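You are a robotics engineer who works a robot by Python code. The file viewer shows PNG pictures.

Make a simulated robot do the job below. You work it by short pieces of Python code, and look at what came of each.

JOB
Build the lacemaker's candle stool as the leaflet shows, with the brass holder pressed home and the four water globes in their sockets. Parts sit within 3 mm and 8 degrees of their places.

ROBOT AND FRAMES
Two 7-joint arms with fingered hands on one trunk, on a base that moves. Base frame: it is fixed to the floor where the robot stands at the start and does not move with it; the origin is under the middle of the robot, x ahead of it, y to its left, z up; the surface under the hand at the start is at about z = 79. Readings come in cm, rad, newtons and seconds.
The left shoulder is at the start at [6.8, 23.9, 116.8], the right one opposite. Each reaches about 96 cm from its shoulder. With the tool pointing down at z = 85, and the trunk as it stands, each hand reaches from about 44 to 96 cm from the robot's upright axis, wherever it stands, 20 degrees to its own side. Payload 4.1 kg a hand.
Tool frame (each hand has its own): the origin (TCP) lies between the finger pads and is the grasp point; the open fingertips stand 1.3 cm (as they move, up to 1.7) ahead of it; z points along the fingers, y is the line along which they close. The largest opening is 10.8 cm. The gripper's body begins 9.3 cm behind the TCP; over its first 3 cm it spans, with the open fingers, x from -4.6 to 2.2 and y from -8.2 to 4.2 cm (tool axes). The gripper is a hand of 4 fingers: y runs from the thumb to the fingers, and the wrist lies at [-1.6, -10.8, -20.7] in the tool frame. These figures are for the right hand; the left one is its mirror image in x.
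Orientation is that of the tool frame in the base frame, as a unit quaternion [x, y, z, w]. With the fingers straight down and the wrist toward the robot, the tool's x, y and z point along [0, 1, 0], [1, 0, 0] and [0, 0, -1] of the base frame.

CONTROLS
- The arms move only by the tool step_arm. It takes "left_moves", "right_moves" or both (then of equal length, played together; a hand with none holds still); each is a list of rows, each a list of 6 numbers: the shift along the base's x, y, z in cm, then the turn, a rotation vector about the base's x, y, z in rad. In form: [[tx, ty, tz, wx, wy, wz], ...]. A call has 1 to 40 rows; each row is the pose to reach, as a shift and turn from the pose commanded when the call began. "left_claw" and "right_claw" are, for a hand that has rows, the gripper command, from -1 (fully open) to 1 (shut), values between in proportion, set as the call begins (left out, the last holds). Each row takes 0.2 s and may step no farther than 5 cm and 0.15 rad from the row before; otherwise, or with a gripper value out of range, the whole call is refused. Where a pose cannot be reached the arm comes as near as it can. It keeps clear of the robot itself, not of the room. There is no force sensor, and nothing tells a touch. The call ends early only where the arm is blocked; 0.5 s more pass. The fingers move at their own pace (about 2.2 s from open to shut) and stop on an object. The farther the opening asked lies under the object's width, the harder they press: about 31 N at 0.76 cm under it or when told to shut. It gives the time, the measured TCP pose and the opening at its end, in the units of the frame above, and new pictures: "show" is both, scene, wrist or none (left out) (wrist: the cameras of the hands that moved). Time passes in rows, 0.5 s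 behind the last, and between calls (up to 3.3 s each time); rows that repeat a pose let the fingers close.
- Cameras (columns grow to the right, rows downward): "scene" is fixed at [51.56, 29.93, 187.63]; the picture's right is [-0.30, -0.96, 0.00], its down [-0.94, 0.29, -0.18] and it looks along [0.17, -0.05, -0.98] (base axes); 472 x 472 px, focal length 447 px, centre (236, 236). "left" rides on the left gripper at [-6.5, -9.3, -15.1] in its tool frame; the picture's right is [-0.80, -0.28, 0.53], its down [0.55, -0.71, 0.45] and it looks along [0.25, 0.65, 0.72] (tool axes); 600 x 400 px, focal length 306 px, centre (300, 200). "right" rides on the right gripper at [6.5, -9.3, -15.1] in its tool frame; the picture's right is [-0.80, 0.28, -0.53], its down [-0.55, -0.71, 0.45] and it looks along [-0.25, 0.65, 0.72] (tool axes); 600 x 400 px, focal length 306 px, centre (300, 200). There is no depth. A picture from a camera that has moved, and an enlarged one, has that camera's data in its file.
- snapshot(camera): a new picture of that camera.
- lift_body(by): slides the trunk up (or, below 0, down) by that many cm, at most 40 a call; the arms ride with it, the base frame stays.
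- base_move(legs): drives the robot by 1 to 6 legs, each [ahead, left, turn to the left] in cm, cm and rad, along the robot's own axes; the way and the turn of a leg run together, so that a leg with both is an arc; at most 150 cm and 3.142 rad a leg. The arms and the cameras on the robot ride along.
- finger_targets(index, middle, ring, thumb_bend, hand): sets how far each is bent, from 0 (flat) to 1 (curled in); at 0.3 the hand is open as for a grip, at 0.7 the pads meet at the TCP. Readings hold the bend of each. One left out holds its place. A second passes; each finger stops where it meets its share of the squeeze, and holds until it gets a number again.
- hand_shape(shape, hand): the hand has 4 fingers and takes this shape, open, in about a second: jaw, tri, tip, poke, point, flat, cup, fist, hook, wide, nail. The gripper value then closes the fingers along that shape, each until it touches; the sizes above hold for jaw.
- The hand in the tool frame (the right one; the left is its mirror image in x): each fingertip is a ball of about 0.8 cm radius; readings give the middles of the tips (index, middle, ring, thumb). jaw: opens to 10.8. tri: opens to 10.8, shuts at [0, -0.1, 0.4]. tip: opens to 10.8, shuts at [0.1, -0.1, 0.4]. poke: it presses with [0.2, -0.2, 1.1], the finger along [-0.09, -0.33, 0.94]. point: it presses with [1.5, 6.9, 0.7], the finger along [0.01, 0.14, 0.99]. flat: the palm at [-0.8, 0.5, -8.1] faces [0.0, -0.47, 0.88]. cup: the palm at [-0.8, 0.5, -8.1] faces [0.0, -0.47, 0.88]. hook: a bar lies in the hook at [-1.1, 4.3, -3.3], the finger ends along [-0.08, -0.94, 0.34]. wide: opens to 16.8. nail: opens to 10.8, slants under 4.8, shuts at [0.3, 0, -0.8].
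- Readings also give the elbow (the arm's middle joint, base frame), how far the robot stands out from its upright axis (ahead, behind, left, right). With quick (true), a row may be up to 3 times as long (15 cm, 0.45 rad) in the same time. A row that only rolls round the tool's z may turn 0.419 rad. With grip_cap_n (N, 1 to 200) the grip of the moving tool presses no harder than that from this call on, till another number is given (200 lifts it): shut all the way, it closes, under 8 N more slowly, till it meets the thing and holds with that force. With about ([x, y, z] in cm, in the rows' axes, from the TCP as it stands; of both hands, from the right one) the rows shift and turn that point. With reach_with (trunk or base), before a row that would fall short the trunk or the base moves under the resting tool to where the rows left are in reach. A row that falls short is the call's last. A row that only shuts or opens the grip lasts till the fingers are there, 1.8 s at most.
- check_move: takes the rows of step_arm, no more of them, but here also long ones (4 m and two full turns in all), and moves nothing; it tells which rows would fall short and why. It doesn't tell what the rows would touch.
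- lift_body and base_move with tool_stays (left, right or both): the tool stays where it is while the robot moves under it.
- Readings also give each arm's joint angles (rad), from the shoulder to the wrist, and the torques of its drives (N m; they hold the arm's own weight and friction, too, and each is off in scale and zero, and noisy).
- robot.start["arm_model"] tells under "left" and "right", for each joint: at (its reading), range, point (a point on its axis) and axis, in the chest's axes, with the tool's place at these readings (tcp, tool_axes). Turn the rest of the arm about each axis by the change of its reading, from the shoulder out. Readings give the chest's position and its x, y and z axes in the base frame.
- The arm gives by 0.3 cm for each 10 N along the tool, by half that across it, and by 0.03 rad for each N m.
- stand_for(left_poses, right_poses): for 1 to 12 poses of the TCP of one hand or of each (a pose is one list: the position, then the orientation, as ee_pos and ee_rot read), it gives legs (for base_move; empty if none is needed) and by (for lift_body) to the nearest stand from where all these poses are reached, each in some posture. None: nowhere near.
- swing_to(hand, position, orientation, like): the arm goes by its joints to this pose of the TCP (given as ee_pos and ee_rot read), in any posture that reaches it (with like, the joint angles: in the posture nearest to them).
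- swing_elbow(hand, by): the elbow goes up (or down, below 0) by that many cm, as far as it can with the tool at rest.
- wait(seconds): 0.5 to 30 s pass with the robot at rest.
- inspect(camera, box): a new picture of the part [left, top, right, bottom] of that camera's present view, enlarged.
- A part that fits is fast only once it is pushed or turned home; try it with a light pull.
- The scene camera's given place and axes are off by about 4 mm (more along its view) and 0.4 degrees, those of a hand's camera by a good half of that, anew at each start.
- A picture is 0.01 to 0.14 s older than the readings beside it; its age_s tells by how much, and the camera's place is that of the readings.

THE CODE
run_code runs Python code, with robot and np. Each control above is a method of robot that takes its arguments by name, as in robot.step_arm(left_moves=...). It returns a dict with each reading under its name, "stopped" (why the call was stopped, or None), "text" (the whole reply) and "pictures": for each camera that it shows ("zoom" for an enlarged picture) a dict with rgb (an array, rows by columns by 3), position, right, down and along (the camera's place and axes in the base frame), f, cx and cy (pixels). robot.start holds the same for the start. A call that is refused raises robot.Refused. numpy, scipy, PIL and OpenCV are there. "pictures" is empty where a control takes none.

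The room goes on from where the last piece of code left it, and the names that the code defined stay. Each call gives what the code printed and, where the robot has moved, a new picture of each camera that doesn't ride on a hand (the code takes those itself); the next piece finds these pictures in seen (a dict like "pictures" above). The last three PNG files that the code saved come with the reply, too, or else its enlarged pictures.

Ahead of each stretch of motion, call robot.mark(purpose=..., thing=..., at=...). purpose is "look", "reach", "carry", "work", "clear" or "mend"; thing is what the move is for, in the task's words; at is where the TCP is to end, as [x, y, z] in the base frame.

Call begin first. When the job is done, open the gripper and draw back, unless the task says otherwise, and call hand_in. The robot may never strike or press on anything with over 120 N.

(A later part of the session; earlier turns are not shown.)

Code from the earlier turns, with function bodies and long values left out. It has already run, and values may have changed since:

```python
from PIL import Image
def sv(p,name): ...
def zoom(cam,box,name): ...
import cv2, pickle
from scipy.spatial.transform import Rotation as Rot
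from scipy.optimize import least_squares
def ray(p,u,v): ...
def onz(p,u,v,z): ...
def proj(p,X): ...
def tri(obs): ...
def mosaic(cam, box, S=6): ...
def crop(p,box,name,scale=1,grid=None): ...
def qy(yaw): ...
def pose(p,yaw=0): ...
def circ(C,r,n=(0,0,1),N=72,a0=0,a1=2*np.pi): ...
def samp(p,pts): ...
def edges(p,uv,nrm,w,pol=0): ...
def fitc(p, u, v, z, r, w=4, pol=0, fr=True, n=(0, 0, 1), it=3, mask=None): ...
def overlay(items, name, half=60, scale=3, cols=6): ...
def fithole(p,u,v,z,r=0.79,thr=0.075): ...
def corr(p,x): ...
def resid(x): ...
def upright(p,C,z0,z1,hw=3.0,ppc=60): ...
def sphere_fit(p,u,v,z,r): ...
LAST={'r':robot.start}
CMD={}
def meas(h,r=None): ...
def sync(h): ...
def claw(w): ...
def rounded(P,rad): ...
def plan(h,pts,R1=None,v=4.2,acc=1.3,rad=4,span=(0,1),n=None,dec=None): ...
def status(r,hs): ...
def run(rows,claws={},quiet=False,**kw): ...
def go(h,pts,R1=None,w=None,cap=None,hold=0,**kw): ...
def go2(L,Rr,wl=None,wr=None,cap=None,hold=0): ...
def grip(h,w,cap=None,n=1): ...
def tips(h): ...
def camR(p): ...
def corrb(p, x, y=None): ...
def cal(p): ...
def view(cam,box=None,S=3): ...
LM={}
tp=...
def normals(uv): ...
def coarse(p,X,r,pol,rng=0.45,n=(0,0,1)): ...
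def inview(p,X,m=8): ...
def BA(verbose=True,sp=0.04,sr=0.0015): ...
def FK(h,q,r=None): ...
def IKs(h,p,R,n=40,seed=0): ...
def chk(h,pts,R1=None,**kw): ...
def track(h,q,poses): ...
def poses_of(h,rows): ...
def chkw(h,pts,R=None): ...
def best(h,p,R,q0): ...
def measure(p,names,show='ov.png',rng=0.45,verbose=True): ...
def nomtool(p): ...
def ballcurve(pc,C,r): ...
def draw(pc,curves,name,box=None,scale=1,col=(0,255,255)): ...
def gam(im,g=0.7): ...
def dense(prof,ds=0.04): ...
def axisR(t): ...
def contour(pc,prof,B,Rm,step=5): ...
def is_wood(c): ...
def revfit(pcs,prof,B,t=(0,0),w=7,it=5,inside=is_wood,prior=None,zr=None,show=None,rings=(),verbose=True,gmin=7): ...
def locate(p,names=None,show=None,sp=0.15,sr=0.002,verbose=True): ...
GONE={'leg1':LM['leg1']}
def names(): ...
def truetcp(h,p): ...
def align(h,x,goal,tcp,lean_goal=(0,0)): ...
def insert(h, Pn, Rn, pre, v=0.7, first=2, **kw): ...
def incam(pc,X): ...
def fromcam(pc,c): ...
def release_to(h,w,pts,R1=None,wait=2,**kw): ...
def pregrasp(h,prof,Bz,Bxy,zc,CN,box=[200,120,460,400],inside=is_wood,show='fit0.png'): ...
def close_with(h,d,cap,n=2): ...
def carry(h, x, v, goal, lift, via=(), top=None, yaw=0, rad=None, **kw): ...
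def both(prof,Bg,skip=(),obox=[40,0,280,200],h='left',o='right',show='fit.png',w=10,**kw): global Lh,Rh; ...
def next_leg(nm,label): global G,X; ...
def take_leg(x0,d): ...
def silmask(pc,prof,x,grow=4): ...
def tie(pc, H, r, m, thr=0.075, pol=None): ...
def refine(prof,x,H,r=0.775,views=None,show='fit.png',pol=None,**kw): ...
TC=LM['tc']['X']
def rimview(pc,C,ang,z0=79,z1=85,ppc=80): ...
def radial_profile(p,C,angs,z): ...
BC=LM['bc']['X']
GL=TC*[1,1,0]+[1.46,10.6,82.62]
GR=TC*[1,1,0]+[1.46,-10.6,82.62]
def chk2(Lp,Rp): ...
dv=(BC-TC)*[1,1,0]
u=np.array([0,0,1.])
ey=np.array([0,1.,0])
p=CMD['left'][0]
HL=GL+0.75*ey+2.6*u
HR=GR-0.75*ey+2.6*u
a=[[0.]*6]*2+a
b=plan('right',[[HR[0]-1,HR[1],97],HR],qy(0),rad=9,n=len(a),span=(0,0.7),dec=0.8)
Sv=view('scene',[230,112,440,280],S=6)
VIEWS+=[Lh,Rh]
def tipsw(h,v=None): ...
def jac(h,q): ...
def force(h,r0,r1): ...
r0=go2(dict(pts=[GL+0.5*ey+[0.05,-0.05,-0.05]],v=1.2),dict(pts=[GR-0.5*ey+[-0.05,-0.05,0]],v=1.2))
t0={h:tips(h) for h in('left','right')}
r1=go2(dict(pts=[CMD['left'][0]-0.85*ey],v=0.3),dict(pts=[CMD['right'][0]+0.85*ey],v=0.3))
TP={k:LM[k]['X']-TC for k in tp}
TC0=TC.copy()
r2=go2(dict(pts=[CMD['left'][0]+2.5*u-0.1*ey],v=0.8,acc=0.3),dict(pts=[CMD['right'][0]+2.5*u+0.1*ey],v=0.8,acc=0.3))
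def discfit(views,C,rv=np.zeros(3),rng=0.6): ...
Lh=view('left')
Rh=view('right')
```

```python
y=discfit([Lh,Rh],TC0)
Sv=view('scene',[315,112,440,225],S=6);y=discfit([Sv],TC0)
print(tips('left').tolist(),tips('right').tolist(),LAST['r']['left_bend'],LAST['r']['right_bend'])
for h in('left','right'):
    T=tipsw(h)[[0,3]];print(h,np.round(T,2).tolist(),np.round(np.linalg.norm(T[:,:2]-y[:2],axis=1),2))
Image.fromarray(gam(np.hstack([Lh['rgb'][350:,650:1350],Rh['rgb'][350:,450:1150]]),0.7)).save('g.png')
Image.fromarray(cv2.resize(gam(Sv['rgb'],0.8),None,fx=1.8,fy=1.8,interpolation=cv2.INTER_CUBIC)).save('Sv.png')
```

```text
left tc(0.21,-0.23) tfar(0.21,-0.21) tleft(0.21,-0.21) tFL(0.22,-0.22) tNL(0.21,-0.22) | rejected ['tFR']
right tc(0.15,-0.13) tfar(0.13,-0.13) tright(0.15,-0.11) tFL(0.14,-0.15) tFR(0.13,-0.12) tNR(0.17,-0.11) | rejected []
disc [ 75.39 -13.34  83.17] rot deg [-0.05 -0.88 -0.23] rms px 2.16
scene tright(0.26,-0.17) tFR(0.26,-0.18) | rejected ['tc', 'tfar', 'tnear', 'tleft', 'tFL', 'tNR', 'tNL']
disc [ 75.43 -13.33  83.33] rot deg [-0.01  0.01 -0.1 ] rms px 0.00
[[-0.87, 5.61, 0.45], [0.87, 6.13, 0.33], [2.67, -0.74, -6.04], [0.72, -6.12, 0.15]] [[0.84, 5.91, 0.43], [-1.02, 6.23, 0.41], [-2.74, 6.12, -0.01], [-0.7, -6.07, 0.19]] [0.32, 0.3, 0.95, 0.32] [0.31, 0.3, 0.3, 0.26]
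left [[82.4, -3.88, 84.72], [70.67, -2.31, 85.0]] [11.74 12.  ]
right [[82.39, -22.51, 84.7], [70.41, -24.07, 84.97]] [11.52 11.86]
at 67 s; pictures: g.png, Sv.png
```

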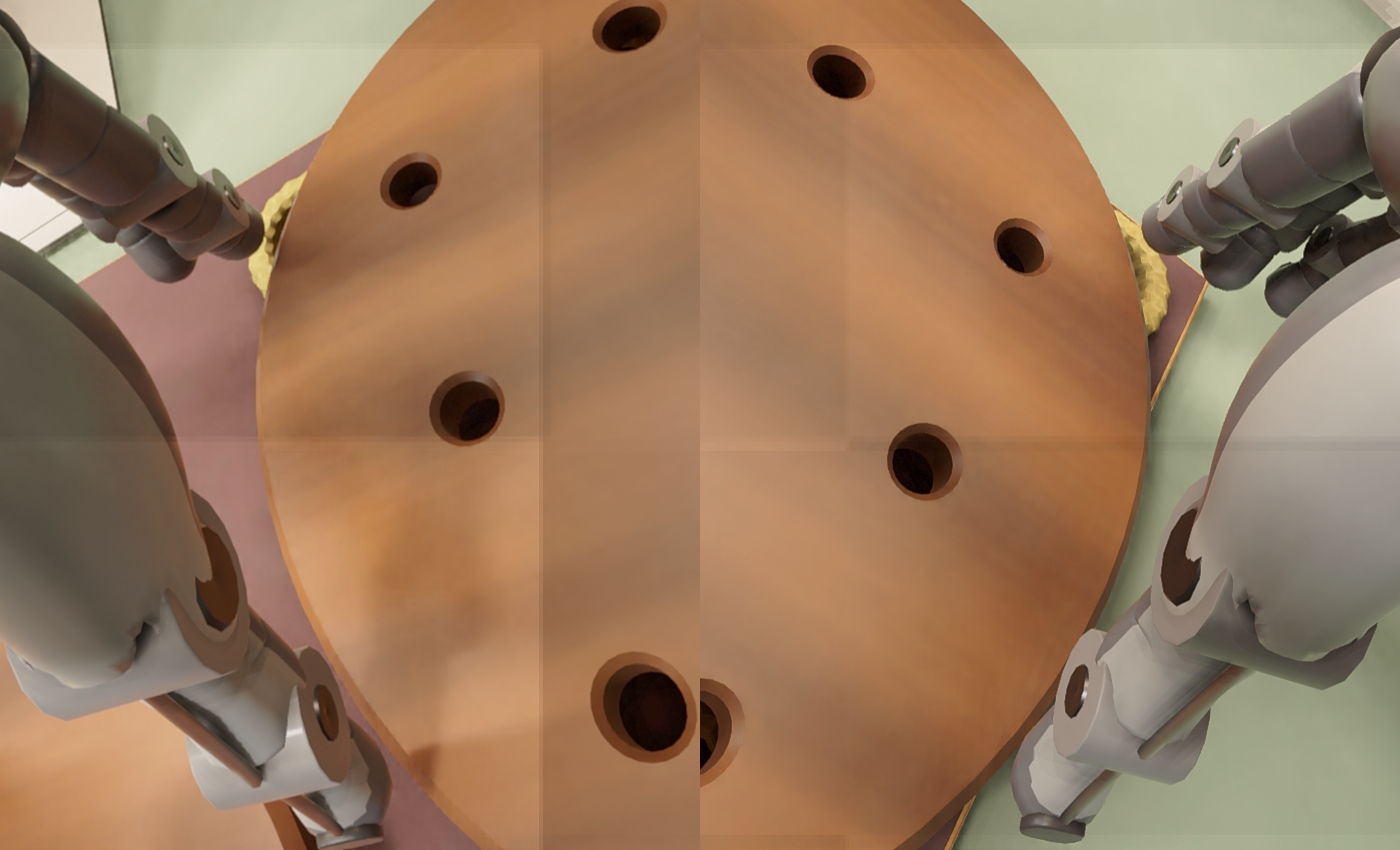

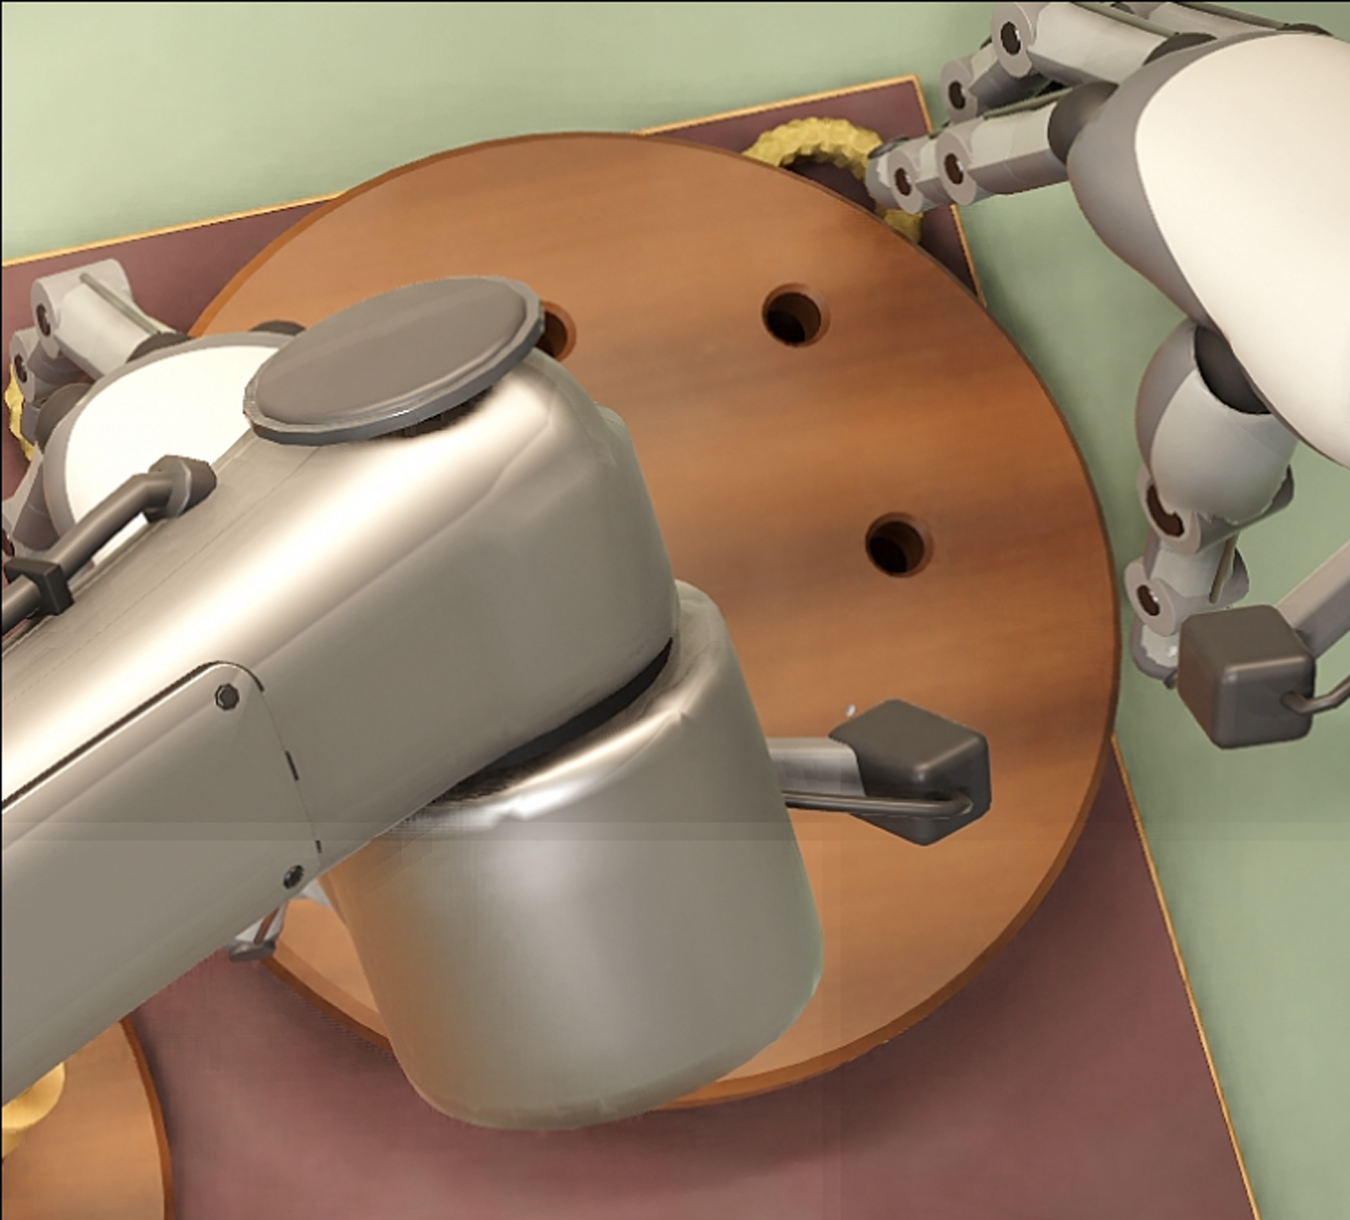

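```python
TC=y[:3].copy();TC[2]=TC0[2];ry=y[5]
for k in tp: LM[k]['X']=TC+Rot.from_rotvec([0,0,ry]).apply(TP[k])
rc=locate(Rh,list(tp));lc=locate(Lh,list(tp));sc=cal(Sv)
P,R=meas('right');P=P+Rh['jit'][:3]
for nm,a,b in(('index DIP',(925,542),(903/1.8,181/1.8)),('index PIP',(979,501),(954/1.8,167/1.8)),('thumb IP',(827,1042),(1149/1.8,598/1.8)),('thumb MCP',(930,915),(1163/1.8,513/1.8))):
    X,e=tri([(rc,*a),(sc,*b)]);print(nm,np.round(R.inv().apply(X-P),2),np.round(e,2))
print(tips('right'))
```

```text
right tc(-0.11,0.02) tfar(-0.13,0.03) tright(-0.10,0.04) tFL(-0.14,0.01) tNR(-0.08,0.03) | rejected ['tFR']
  jit [ 0.07 -0.03  0.06 -0.02 -0.01 -0.08] rms px 0.08
left tc(-0.05,-0.07) tfar(-0.05,-0.05) tleft(-0.06,-0.06) tFL(-0.06,-0.05) tNL(-0.07,-0.07) | rejected ['tFR']
  jit [ 0.08  0.06 -0.02 -0.05 -0.03 -0.13] rms px 0.13
index DIP [ 1.77  5.51 -1.15] [0.01 0.01]
index PIP [ 1.94  4.67 -3.78] [0. 0.]
thumb IP [ 0.39 -5.3  -1.55] [0.02 0.02]
thumb MCP [ 1.19 -4.31 -5.01] [0.02 0.02]
[[ 0.84  5.91  0.43]
 [-1.02  6.23  0.41]
 [-2.74  6.12 -0.01]
 [-0.7  -6.07  0.19]]
at 67 s; pictures: none, as the robot has not moved
```

```python
PHI=np.radians(25)
def rimpose(h,T,C,zt,rho,phi=PHI):
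    # T: index and thumb tips in the tool frame; both at height zt and radius rho from C
    s=1 if h=='left' else -1
    def Rof(pitch): return Rot.from_rotvec([0,pitch,0])*Rot.from_rotvec([-s*phi,0,0])*qy(0)
    def f(x):
        W=x[:3]+Rof(x[3]).apply(T);return np.r_[np.linalg.norm(W[:,:2]-C[:2],axis=1)-rho,W[:,2]-zt]
    x=least_squares(f,[C[0],C[1]+s*12,zt,0]).x;return x[:3],Rof(x[3])
Tg={'left':np.array([[-1.0,4.3,0.55],[0.46,-4.26,0.35]]),'right':np.array([[1.0,4.3,0.55],[-0.46,-4.26,0.35]])}
GP={h:rimpose(h,Tg[h],TC,82.05,12.2) for h in Tg}
for h in GP:
    P,R=GP[h];print(h,P,np.degrees((R*qy(0).inv()).as_rotvec()),'tool z',R.apply([0,0,1]))
    s=1 if h=='left' else -1
    for nm,t in(('middle',[s*1.0,4.3,0.5]),('thumb',Tg[h][1]),('thumb IP',[s*0.4,-4.3,-1.5]),('thumb MCP',[s*0.0,-4.3,-5]),('thenar',[0,-4.5,-9]),('ring knuckle',[s*4,3,-7]),('heel',[s*4,-5,-12])): print('   ',nm,np.round(P+R.apply(t),1))
def chk3(seq):
    a={}
    for h in seq:
        p0,R0_=CMD[h];a[h+'_moves']=[list(map(float,np.array(p)-p0))+list(map(float,(R*R0_.inv()).as_rotvec())) for p,R in seq[h]]
    return robot.check_move(**a)['text'].split('\n')[0]
dv=(BC-TC)*[1,1,0]
seq={}
for h in GP:
    P,R=GP[h];s=1 if h=='left' else -1
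    seq[h]=[(P+s*1.2*ey+3*u,R),(P+s*0.5*ey,R),(P-s*0.5*ey,R),(P-s*0.5*ey+11*u,R),(P-s*0.5*ey+11*u+dv,R),(P-s*0.5*ey+7.2*u+dv,R),(P+s*2*ey+7.2*u+dv,R)]
print(chk3(seq))
```

```text
left [77.27  -1.641 82.344] [-24.995   2.868   0.636] tool z [-0.046 -0.423 -0.905]
    middle [81.5 -0.9 81.3]
    thumb [73.  -1.4 82. ]
    thumb IP [73.  -0.6 83.8]
    thumb MCP [73.2  0.5 87.1]
    thenar [73.2  2.2 90.7]
    ring knuckle [80.5  4.9 86.8]
    heel [72.7  7.1 91.8]
right [ 77.27  -25.011  82.344] [24.995  2.868 -0.636] tool z [-0.046  0.423 -0.905]
    middle [ 81.5 -25.7  81.3]
    thumb [ 73.  -25.3  82. ]
    thumb IP [ 73.  -26.   83.8]
    thumb MCP [ 73.2 -27.1  87.1]
    thenar [ 73.2 -28.8  90.7]
    ring knuckle [ 80.5 -31.6  86.8]
    heel [ 72.7 -33.7  91.8]
every row is in reach
at 67 s; pictures: scene
```

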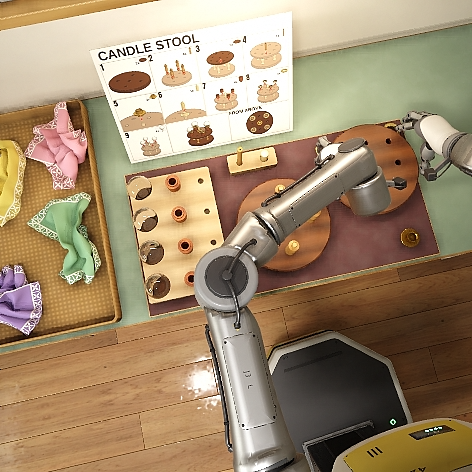

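```python
robot.mark(purpose='mend',thing='top disc, gripped anew under its rim',at=list(map(float,GP['left'][0])))
r=robot.hand_shape(shape='tri',hand='right');LAST['r']=r
A={}
for h in GP:
    P,R=GP[h];s=1 if h=='left' else -1
    A[h]=dict(pts=[CMD[h][0]+s*2.2*ey+0.8*u,P+s*1.3*ey+2.2*u],R1=R,rad=2,v=1.2)
r=go2(A['left'],A['right'],wl=7.0,wr=7.0,hold=1)
Lh=view('left');Rh=view('right');lc=locate(Lh,list(tp)+names());rc=locate(Rh,list(tp))
for h,v_ in(('left',Lh),('right',Rh)):
    print(tips(h).tolist());T=tipsw(h,v_);print(h,np.round(T,2).tolist(),np.round(np.linalg.norm(T[:,:2]-TC[:2],axis=1),2))
Image.fromarray(gam(Lh['rgb'],0.8)).save('Lh.png');Image.fromarray(gam(Rh['rgb'],0.8)).save('Rh.png')
```

```text
t=69.4 left pos [77.36 -0.21 84.59] err [0.09 0.13 0.05] rot err [ 0.001 -0.003  0.001] gap 7.06 elbow [ 54.  40. 110.] stopped None
t=69.4 right pos [ 77.32 -26.37  84.6 ] err [ 0.05 -0.06  0.06] rot err [0.001 0.005 0.001] gap 7.02 elbow [ 37. -48. 111.] stopped None
left tc(-0.05,-0.00) tleft(-0.06,0.03) tFL(-0.04,0.04) tNL(-0.08,0.02) | rejected ['tfar', 'tFR', 'Pfar']
  jit [ 0.09 -0.06 -0.05  0.06 -0.04 -0.08] rms px 0.09
right tc(-0.04,0.09) tfar(-0.02,0.11) tright(-0.03,0.09) tleft(-0.03,0.13) tFL(-0.02,0.13) tFR(-0.02,0.09) tNR(-0.03,0.09) | rejected []
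  jit [ 0.03 -0.08  0.   -0.11  0.01 -0.04] rms px 0.18
[[-1.04, 4.22, 0.45], [0.82, 4.27, 0.41], [2.71, -0.67, -5.84], [0.5, -4.33, 0.3]]
left [[81.67, -1.4, 84.36], [81.68, 0.31, 83.61], [76.98, 4.65, 88.72], [73.1, 0.06, 84.26]] [13.46 15.   18.04 13.58]
[[0.92, 4.22, 0.46], [-1.01, 4.28, 0.44], [-2.72, -0.82, -6.0], [-0.5, -4.38, 0.27]]
right [[81.56, -25.42, 84.34], [81.57, -27.18, 83.54], [76.77, -31.46, 88.92], [72.95, -26.8, 84.39]] [13.56 15.16 18.19 13.7 ]
at 69 s; pictures: scene, Lh.png, Rh.png
```

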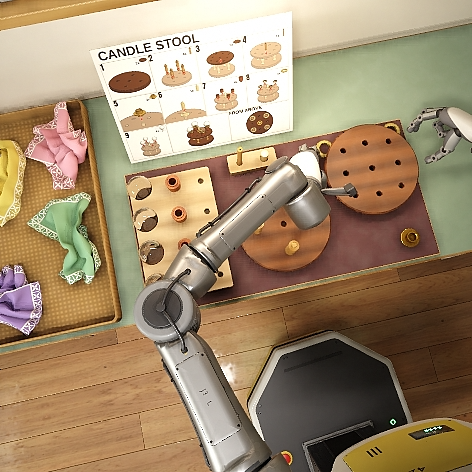

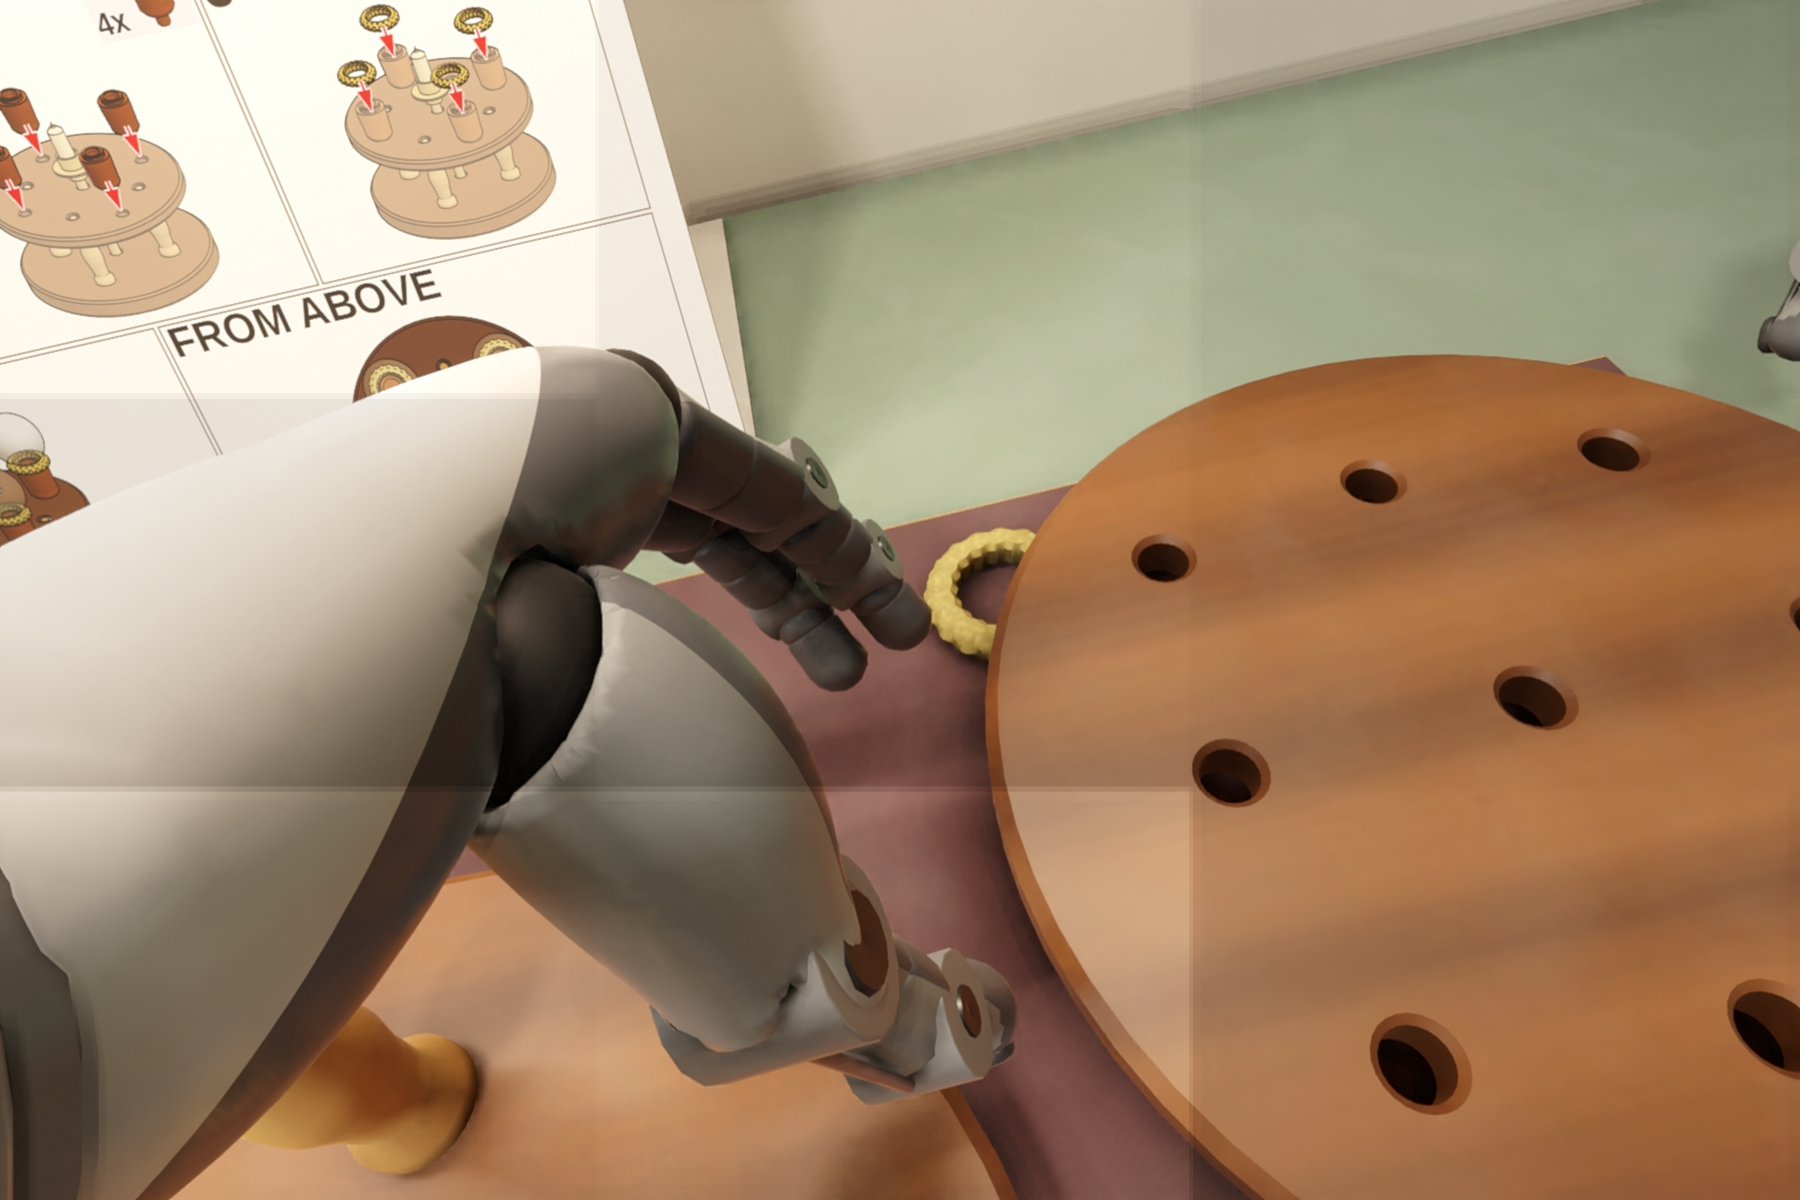

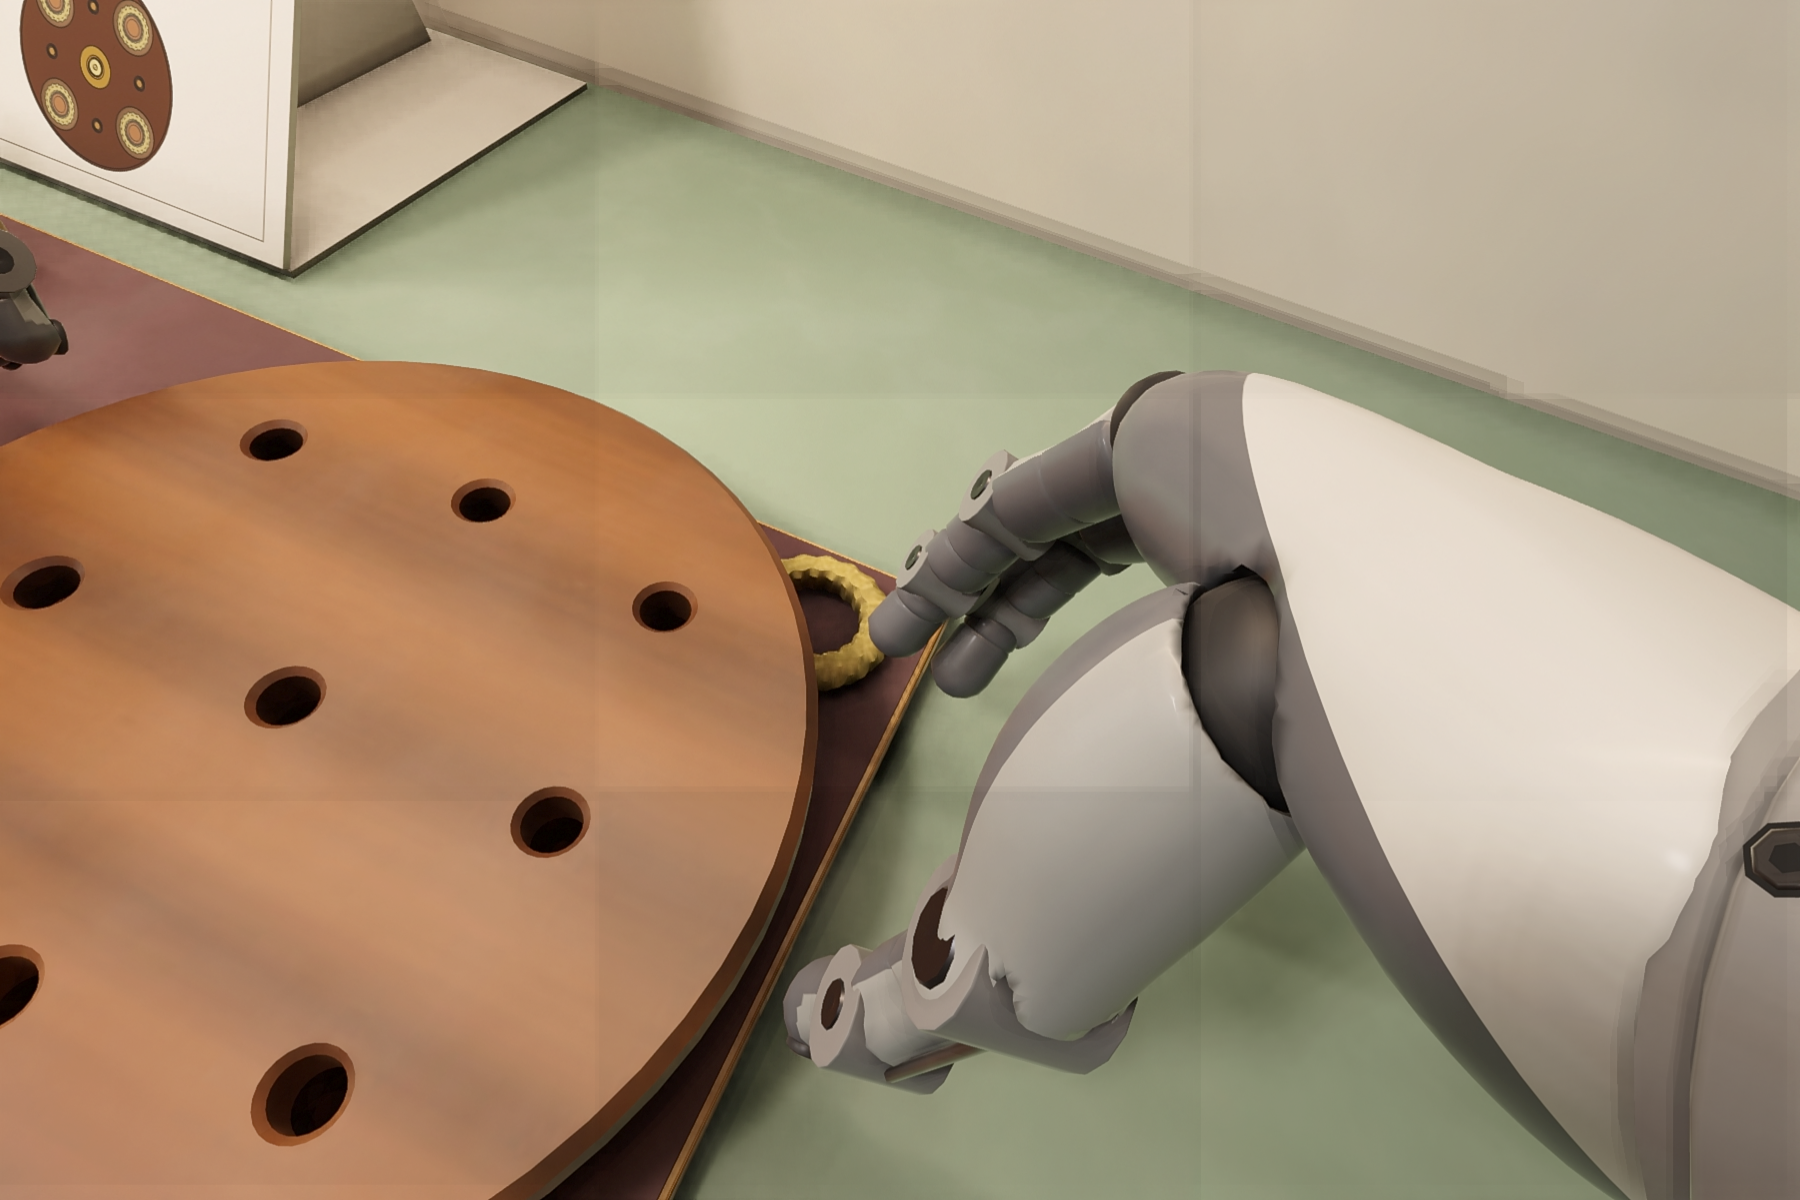

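```python
r0=go2(dict(pts=[CMD['left'][0]+[-0.08,-0.95,-2.27]],v=1.0,acc=0.5),dict(pts=[CMD['right'][0]+[-0.03,1.05,-2.3]],v=1.0,acc=0.5))
t0={h:tips(h) for h in('left','right')}
r1=go2(dict(pts=[CMD['left'][0]-0.95*ey],v=0.3),dict(pts=[CMD['right'][0]+0.95*ey],v=0.3))
for h in('left','right'): print(h,'tip give',np.round(tips(h)-t0[h],2)[[0,1,3]].tolist(),'F',force(h,r0,r1))
Lh=view('left');Rh=view('right');Sv=view('scene',[315,112,440,225],S=6);y=discfit([Sv],TC,np.array([0,0,ry]))
lc=locate(Lh,list(tp));rc=locate(Rh,list(tp))
for h,v_ in(('left',Lh),('right',Rh)):
    T=tipsw(h,v_)[[0,3]];print(h,np.round(T,2).tolist(),np.round(np.linalg.norm(T[:,:2]-y[:2],axis=1),2))
Image.fromarray(gam(np.hstack([Lh['rgb'][350:,650:1350],Rh['rgb'][350:,450:1150]]),0.7)).save('g.png')
Image.fromarray(cv2.resize(gam(Sv['rgb'],0.8),None,fx=1.6,fy=1.6,interpolation=cv2.INTER_CUBIC)).save('Sv.png')
```

```text
t=70.6 left pos [77.14 -1.23 82.24] err [-0.05  0.06 -0.03] rot err [ 0.001 -0.003  0.001] gap 7.1 elbow [ 54.  39. 108.] stopped None
t=70.6 right pos [ 77.19 -25.34  82.25] err [-0.05 -0.08  0.01] rot err [0.001 0.005 0.001] gap 7.02 elbow [ 38. -48. 110.] stopped None
t=71.9 left pos [77.26 -1.83 82.34] err [0.07 0.41 0.07] rot err [ 0.009  0.    -0.006] gap 7.14 elbow [ 55.  39. 108.] stopped None
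t=71.9 right pos [ 77.23 -24.86  82.28] err [-0.01 -0.55  0.04] rot err [-0.005  0.002  0.01 ] gap 7.05 elbow [ 38. -48. 110.] stopped None
left tip give [[0.0, 0.0, 0.0], [0.0, 0.0, 0.0], [0.05, -0.01, 0.1]] F [  2.725 -13.134  -1.953]
right tip give [[0.02, 0.07, -0.08], [0.0, 0.0, 0.0], [0.06, -0.06, 0.01]] F [ 2.105 11.802 -1.127]
scene tc(-0.04,-0.01) tfar(-0.03,-0.01) tright(-0.03,-0.02) tnear(-0.03,-0.01) tleft(-0.04,-0.01) tFL(-0.04,-0.01) tFR(-0.03,-0.02) tNR(-0.03,-0.01) | rejected ['tNL']
disc [ 75.41 -13.36  83.23] rot deg [-0.22 -0.09 -0.11] rms px 0.08
left tleft(-0.12,0.04) tFL(-0.12,0.03) tNL(-0.13,0.04) | rejected ['tc', 'tfar', 'tFR']
  jit [ 0.13 -0.04 -0.02 -0.   -0.02  0.02] rms px 0.10
right tc(0.03,0.07) tfar(0.08,0.08) tright(0.03,0.03) tFL(0.08,0.13) tFR(0.07,0.03) tNR(-0.01,0.04) | rejected ['tleft']
  jit [ 0.01  0.   -0.11 -0.03  0.   -0.  ] rms px 0.16
left [[81.6, -3.03, 82.12], [73.03, -1.51, 81.95]] [12.05 12.08]
right [[81.52, -23.8, 81.99], [72.79, -25.18, 81.97]] [12.09 12.11]
at 72 s; pictures: scene, g.png, Sv.png
```

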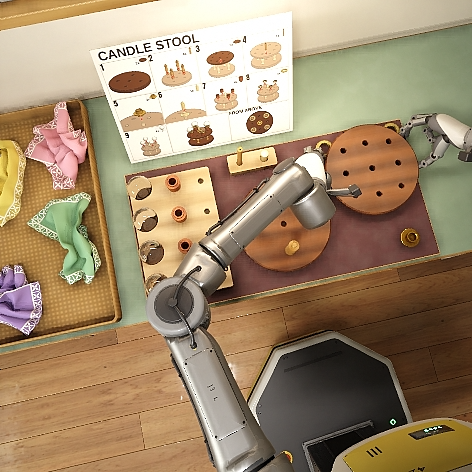

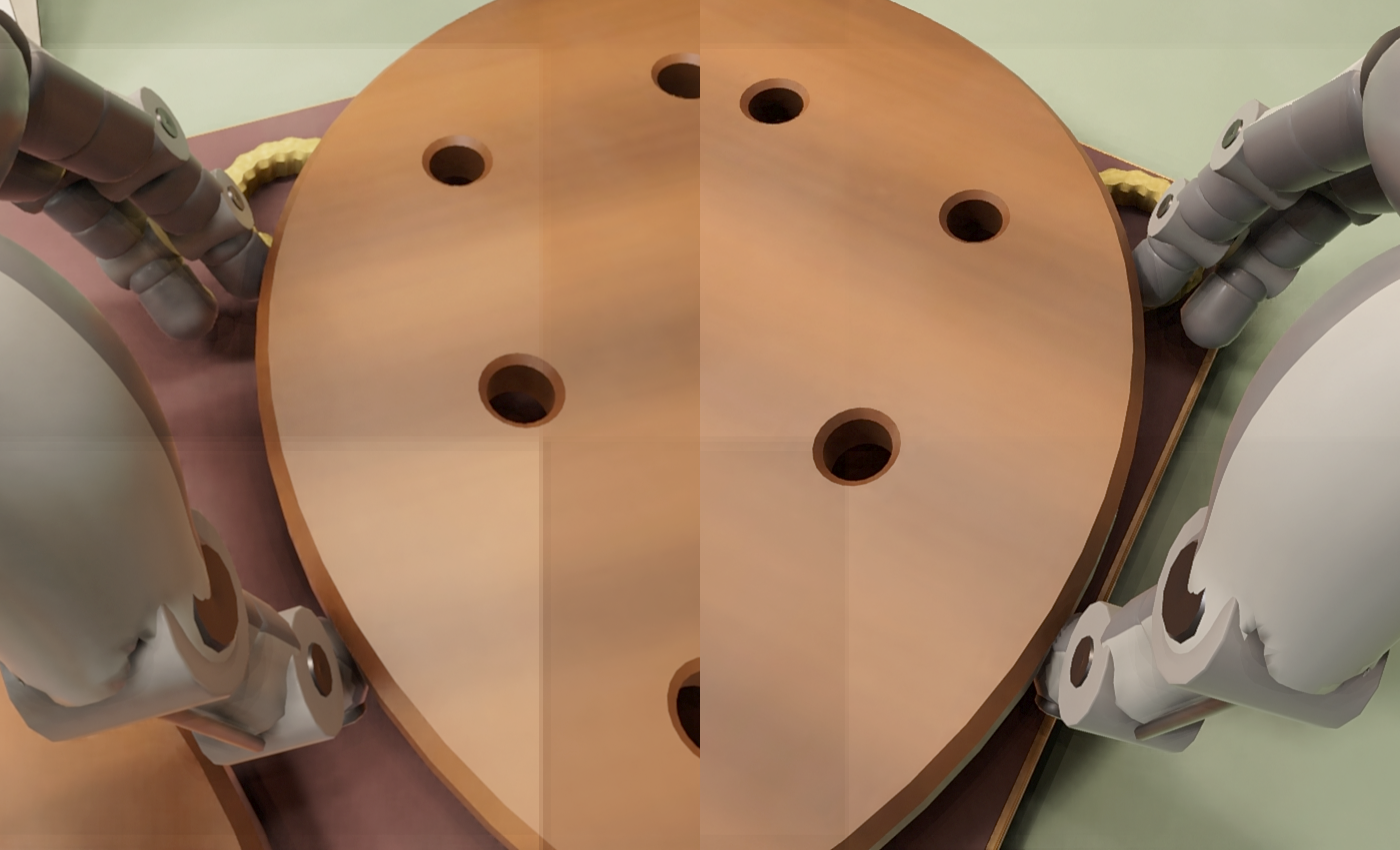

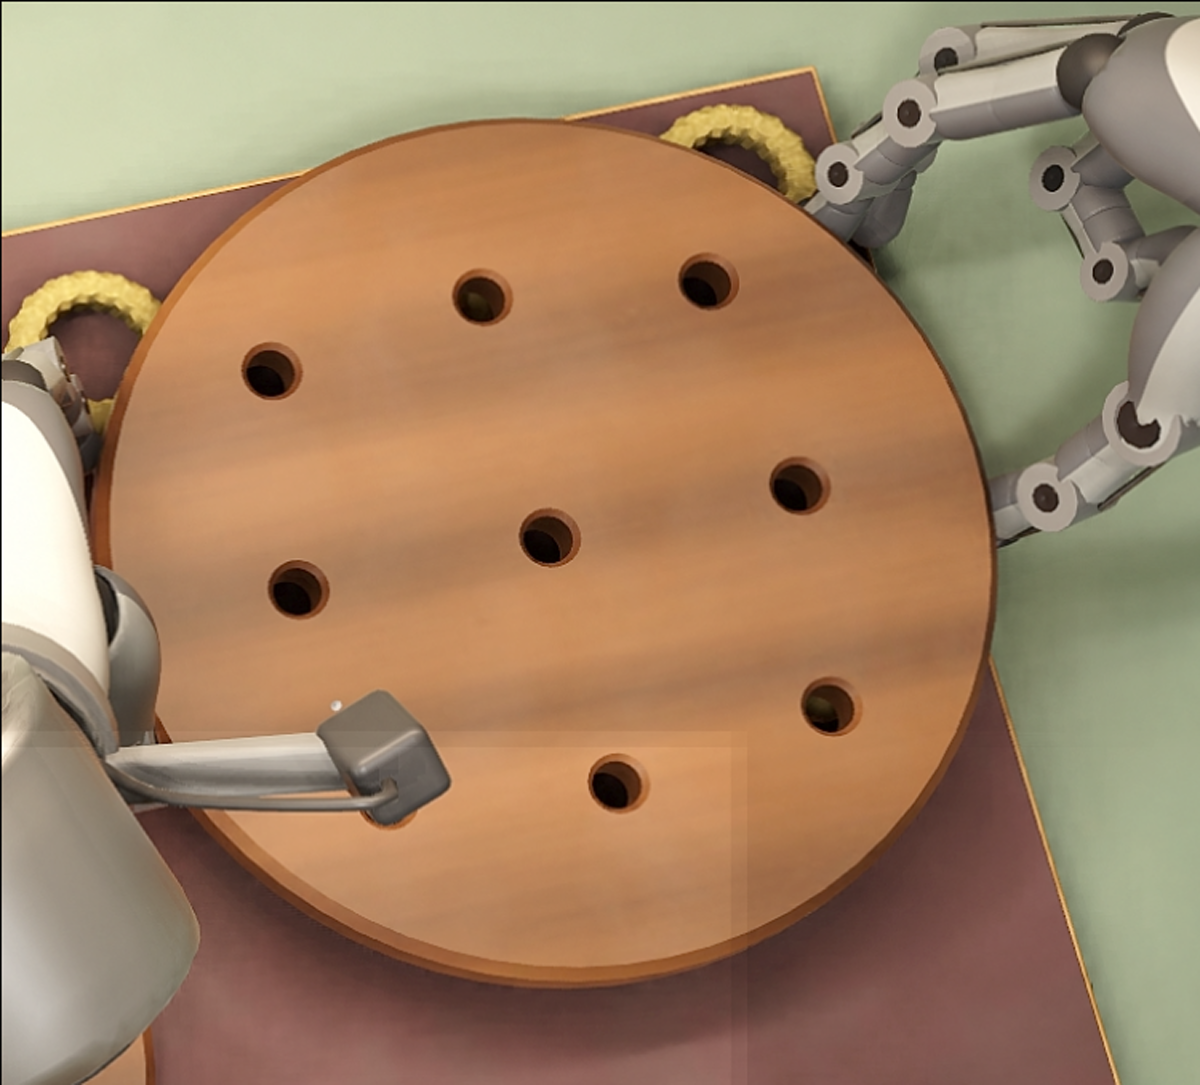

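```python
robot.mark(purpose='carry',thing='top disc onto the four legs',at=list(map(float,CMD['left'][0]+dv+7.25*u)))
rows={}
for h,s in(('left',-1),('right',1)):
    rows[h]=[[0,0,0,0,0,s*0.015],[0,0,0.05,0,0,s*0.028]]+[[0,0,z_,0,0,s*0.028] for z_ in(0.25,0.65,1.2,1.7,2.0)]
r2=run(rows)
for h in('left','right'): print(h,'tip give',np.round(tips(h)-t0[h],2)[[0,3]].tolist(),'F',force(h,r0,r2))
Lh=view('left');Rh=view('right');Sv=view('scene',[315,105,440,225],S=6)
Image.fromarray(gam(np.hstack([Lh['rgb'][350:,650:1350],Rh['rgb'][350:,450:1150]]),0.7)).save('g.png')
y=discfit([Sv,Lh,Rh],y[:3]+1.95*u,y[3:])
```

```text
t=73.8 left pos [77.2  -1.77 84.02] err [ 0.01  0.47 -0.25] rot err [ 0.005  0.004 -0.   ] gap 5.9 elbow [ 55.  39. 110.] stopped None
t=73.8 right pos [ 77.24 -24.77  84.16] err [ 0.   -0.46 -0.08] rot err [-0.001  0.    -0.004] gap 7.4 elbow [ 37. -48. 111.] stopped None
left tip give [[0.27, -0.22, 0.1], [-0.25, 0.67, -0.01]] F [  5.183 -16.26    2.579]
right tip give [[0.03, 0.1, 0.04], [0.06, -0.06, 0.01]] F [ 0.749 12.22   1.103]
scene tc(0.15,-0.01) tfar(0.13,-0.07) tright(0.08,-0.01) tnear(0.19,0.07) tleft(0.23,-0.01) tFL(0.19,-0.07) tFR(0.07,-0.07) tNR(0.12,0.06) | rejected ['tNL']
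left tc(0.07,-0.13) tleft(0.14,-0.12) tFL(0.09,-0.19) tNL(0.16,-0.05) | rejected ['tfar', 'tFR']
right tc(0.03,-0.05) tfar(-0.04,-0.12) tright(-0.01,0.03) tFL(-0.00,-0.21) tFR(-0.06,-0.05) tNR(0.04,0.09) | rejected ['tleft']
disc [ 75.49 -13.39  85.22] rot deg [ 0.04  1.02 -0.64] rms px 2.02
at 74 s; pictures: scene, g.png
```

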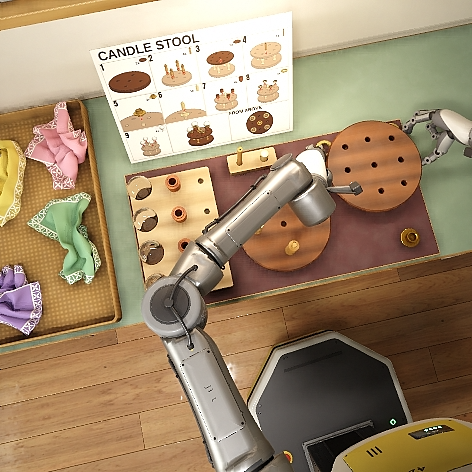

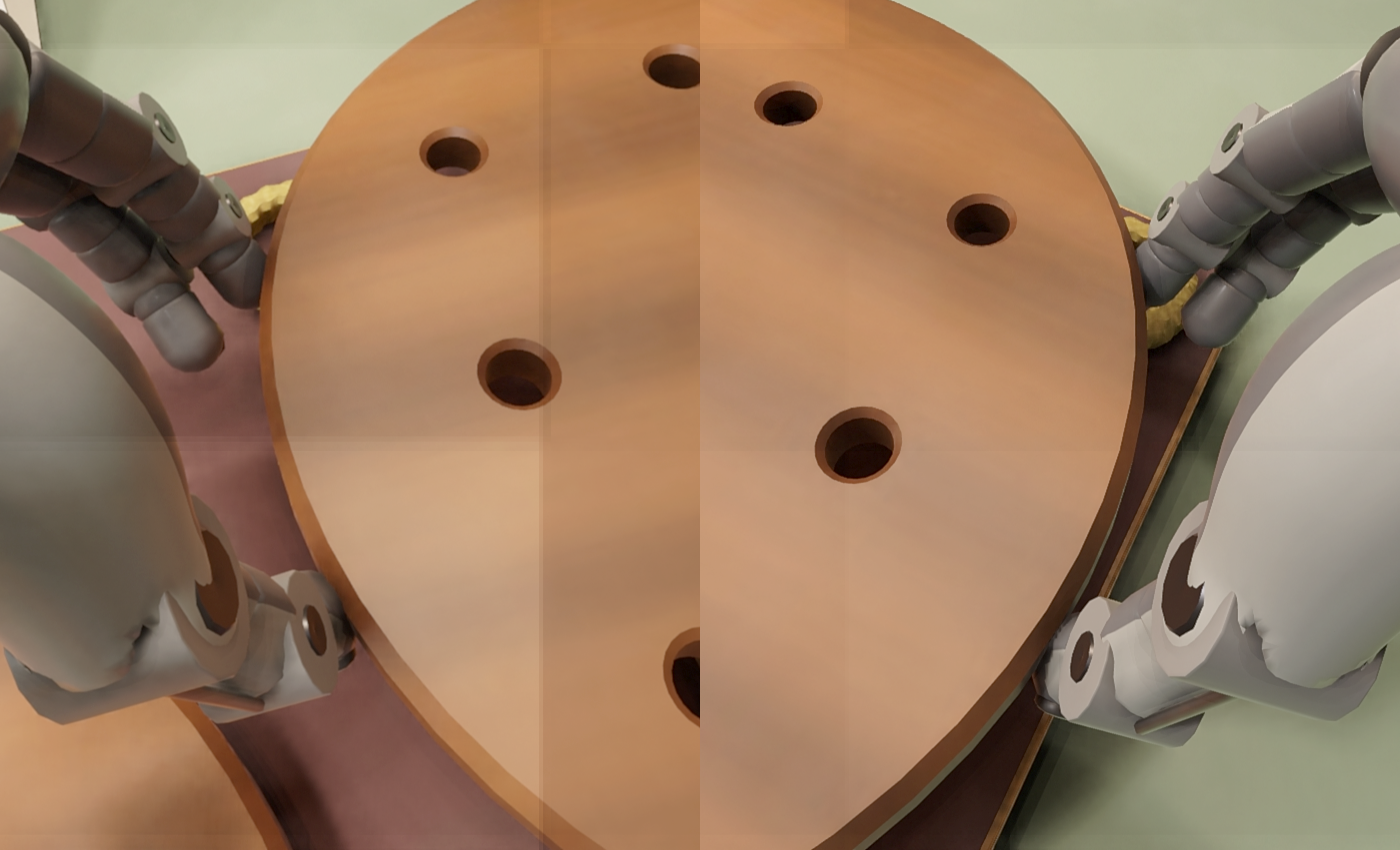

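```python
Yd=y.copy();d=np.array([BC[0],BC[1],92.6])-Yd[:3];print(d)
def both_move(off,Rd=None,C=None,**kw):
    # move the held disc: waypoints as offsets; Rd turns it about C (the disc's middle)
    base=plan('left',[CMD['left'][0]+np.array(o) for o in off],**kw);N=len(base);rows={'left':[],'right':[]}
    rv=np.zeros(3) if Rd is None else Rd.as_rotvec()
    for k,b in enumerate(base):
        w=(k+1)/N;w=w*w*(3-2*w);Rk=Rot.from_rotvec(rv*w)
        for h in rows:
            a=meas(h)[0]-(C if C is not None else 0)
            rows[h].append(list(map(float,np.array(b[:3])+Rk.apply(a)-a))+list(map(float,rv*w)))
    t=robot.check_move(left_moves=rows['left'],right_moves=rows['right'])['text']
    if 'every row' not in t: print(t);raise RuntimeError('reach')
    r=run(rows)
    for h in rows: print(h,np.round(tips(h)[[0,3]],2).tolist(),'F',np.round(force(h,r0,r),1))
    return r
top=94.4-Yd[2]
r=both_move([[0,0,top],[d[0],d[1],top],d],Rot.from_rotvec(-Yd[3:]),Yd[:3],v=2.2,acc=0.35,rad=[2.5,1.5])
Lh=view('left');Rh=view('right');Sv=view('scene',[225,150,350,285],S=6)
Image.fromarray(gam(Lh['rgb'],0.8)).save('Lh.png');Image.fromarray(gam(Rh['rgb'],0.8)).save('Rh.png');Image.fromarray(cv2.resize(gam(Sv['rgb'],0.8),None,fx=1.5,fy=1.5,interpolation=cv2.INTER_CUBIC)).save('Sv.png')
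y=discfit([Sv,Lh,Rh],Yd[:3]+d)
```

```text
[-6.604 24.896  7.378]
t=78.9 left pos [70.53 23.25 91.62] err [ 0.05  0.58 -0.05] rot err [ 0.007 -0.001 -0.002] gap 6.25 elbow [ 42.  61. 116.] stopped None
t=78.9 right pos [70.77  0.34 91.62] err [-0.01 -0.27 -0.04] rot err [-0.002 -0.     0.002] gap 6.44 elbow [ 47. -41. 115.] stopped None
left [[-0.74, 3.83, 0.39], [0.38, -4.03, 0.33]] F [ 0.6 -8.1 -2.2]
right [[0.77, 4.12, 0.43], [-0.34, -4.07, 0.24]] F [ 9.3 25.6 -3.9]
scene tc(-0.23,0.24) tfar(-0.22,0.28) tright(-0.18,0.27) tnear(-0.21,0.23) tleft(-0.26,0.24) tFL(-0.26,0.26) tFR(-0.18,0.28) tNR(-0.17,0.25) tNL(-0.25,0.20) | rejected []
left tc(-0.36,0.46) tfar(-0.43,0.44) tleft(-0.41,0.32) tFL(-0.46,0.34) tFR(-0.39,0.54) tNL(-0.28,0.32) | rejected []
right tc(-0.36,0.08) tfar(-0.40,0.20) tright(-0.32,0.21) tFL(-0.43,0.12) tFR(-0.36,0.26) tNR(-0.21,0.12) | rejected ['tleft']
disc [68.65 11.76 92.37] rot deg [-0.04 -0.35  0.3 ] rms px 1.33
at 79 s; pictures: scene, Lh.png, Rh.png, Sv.png
```

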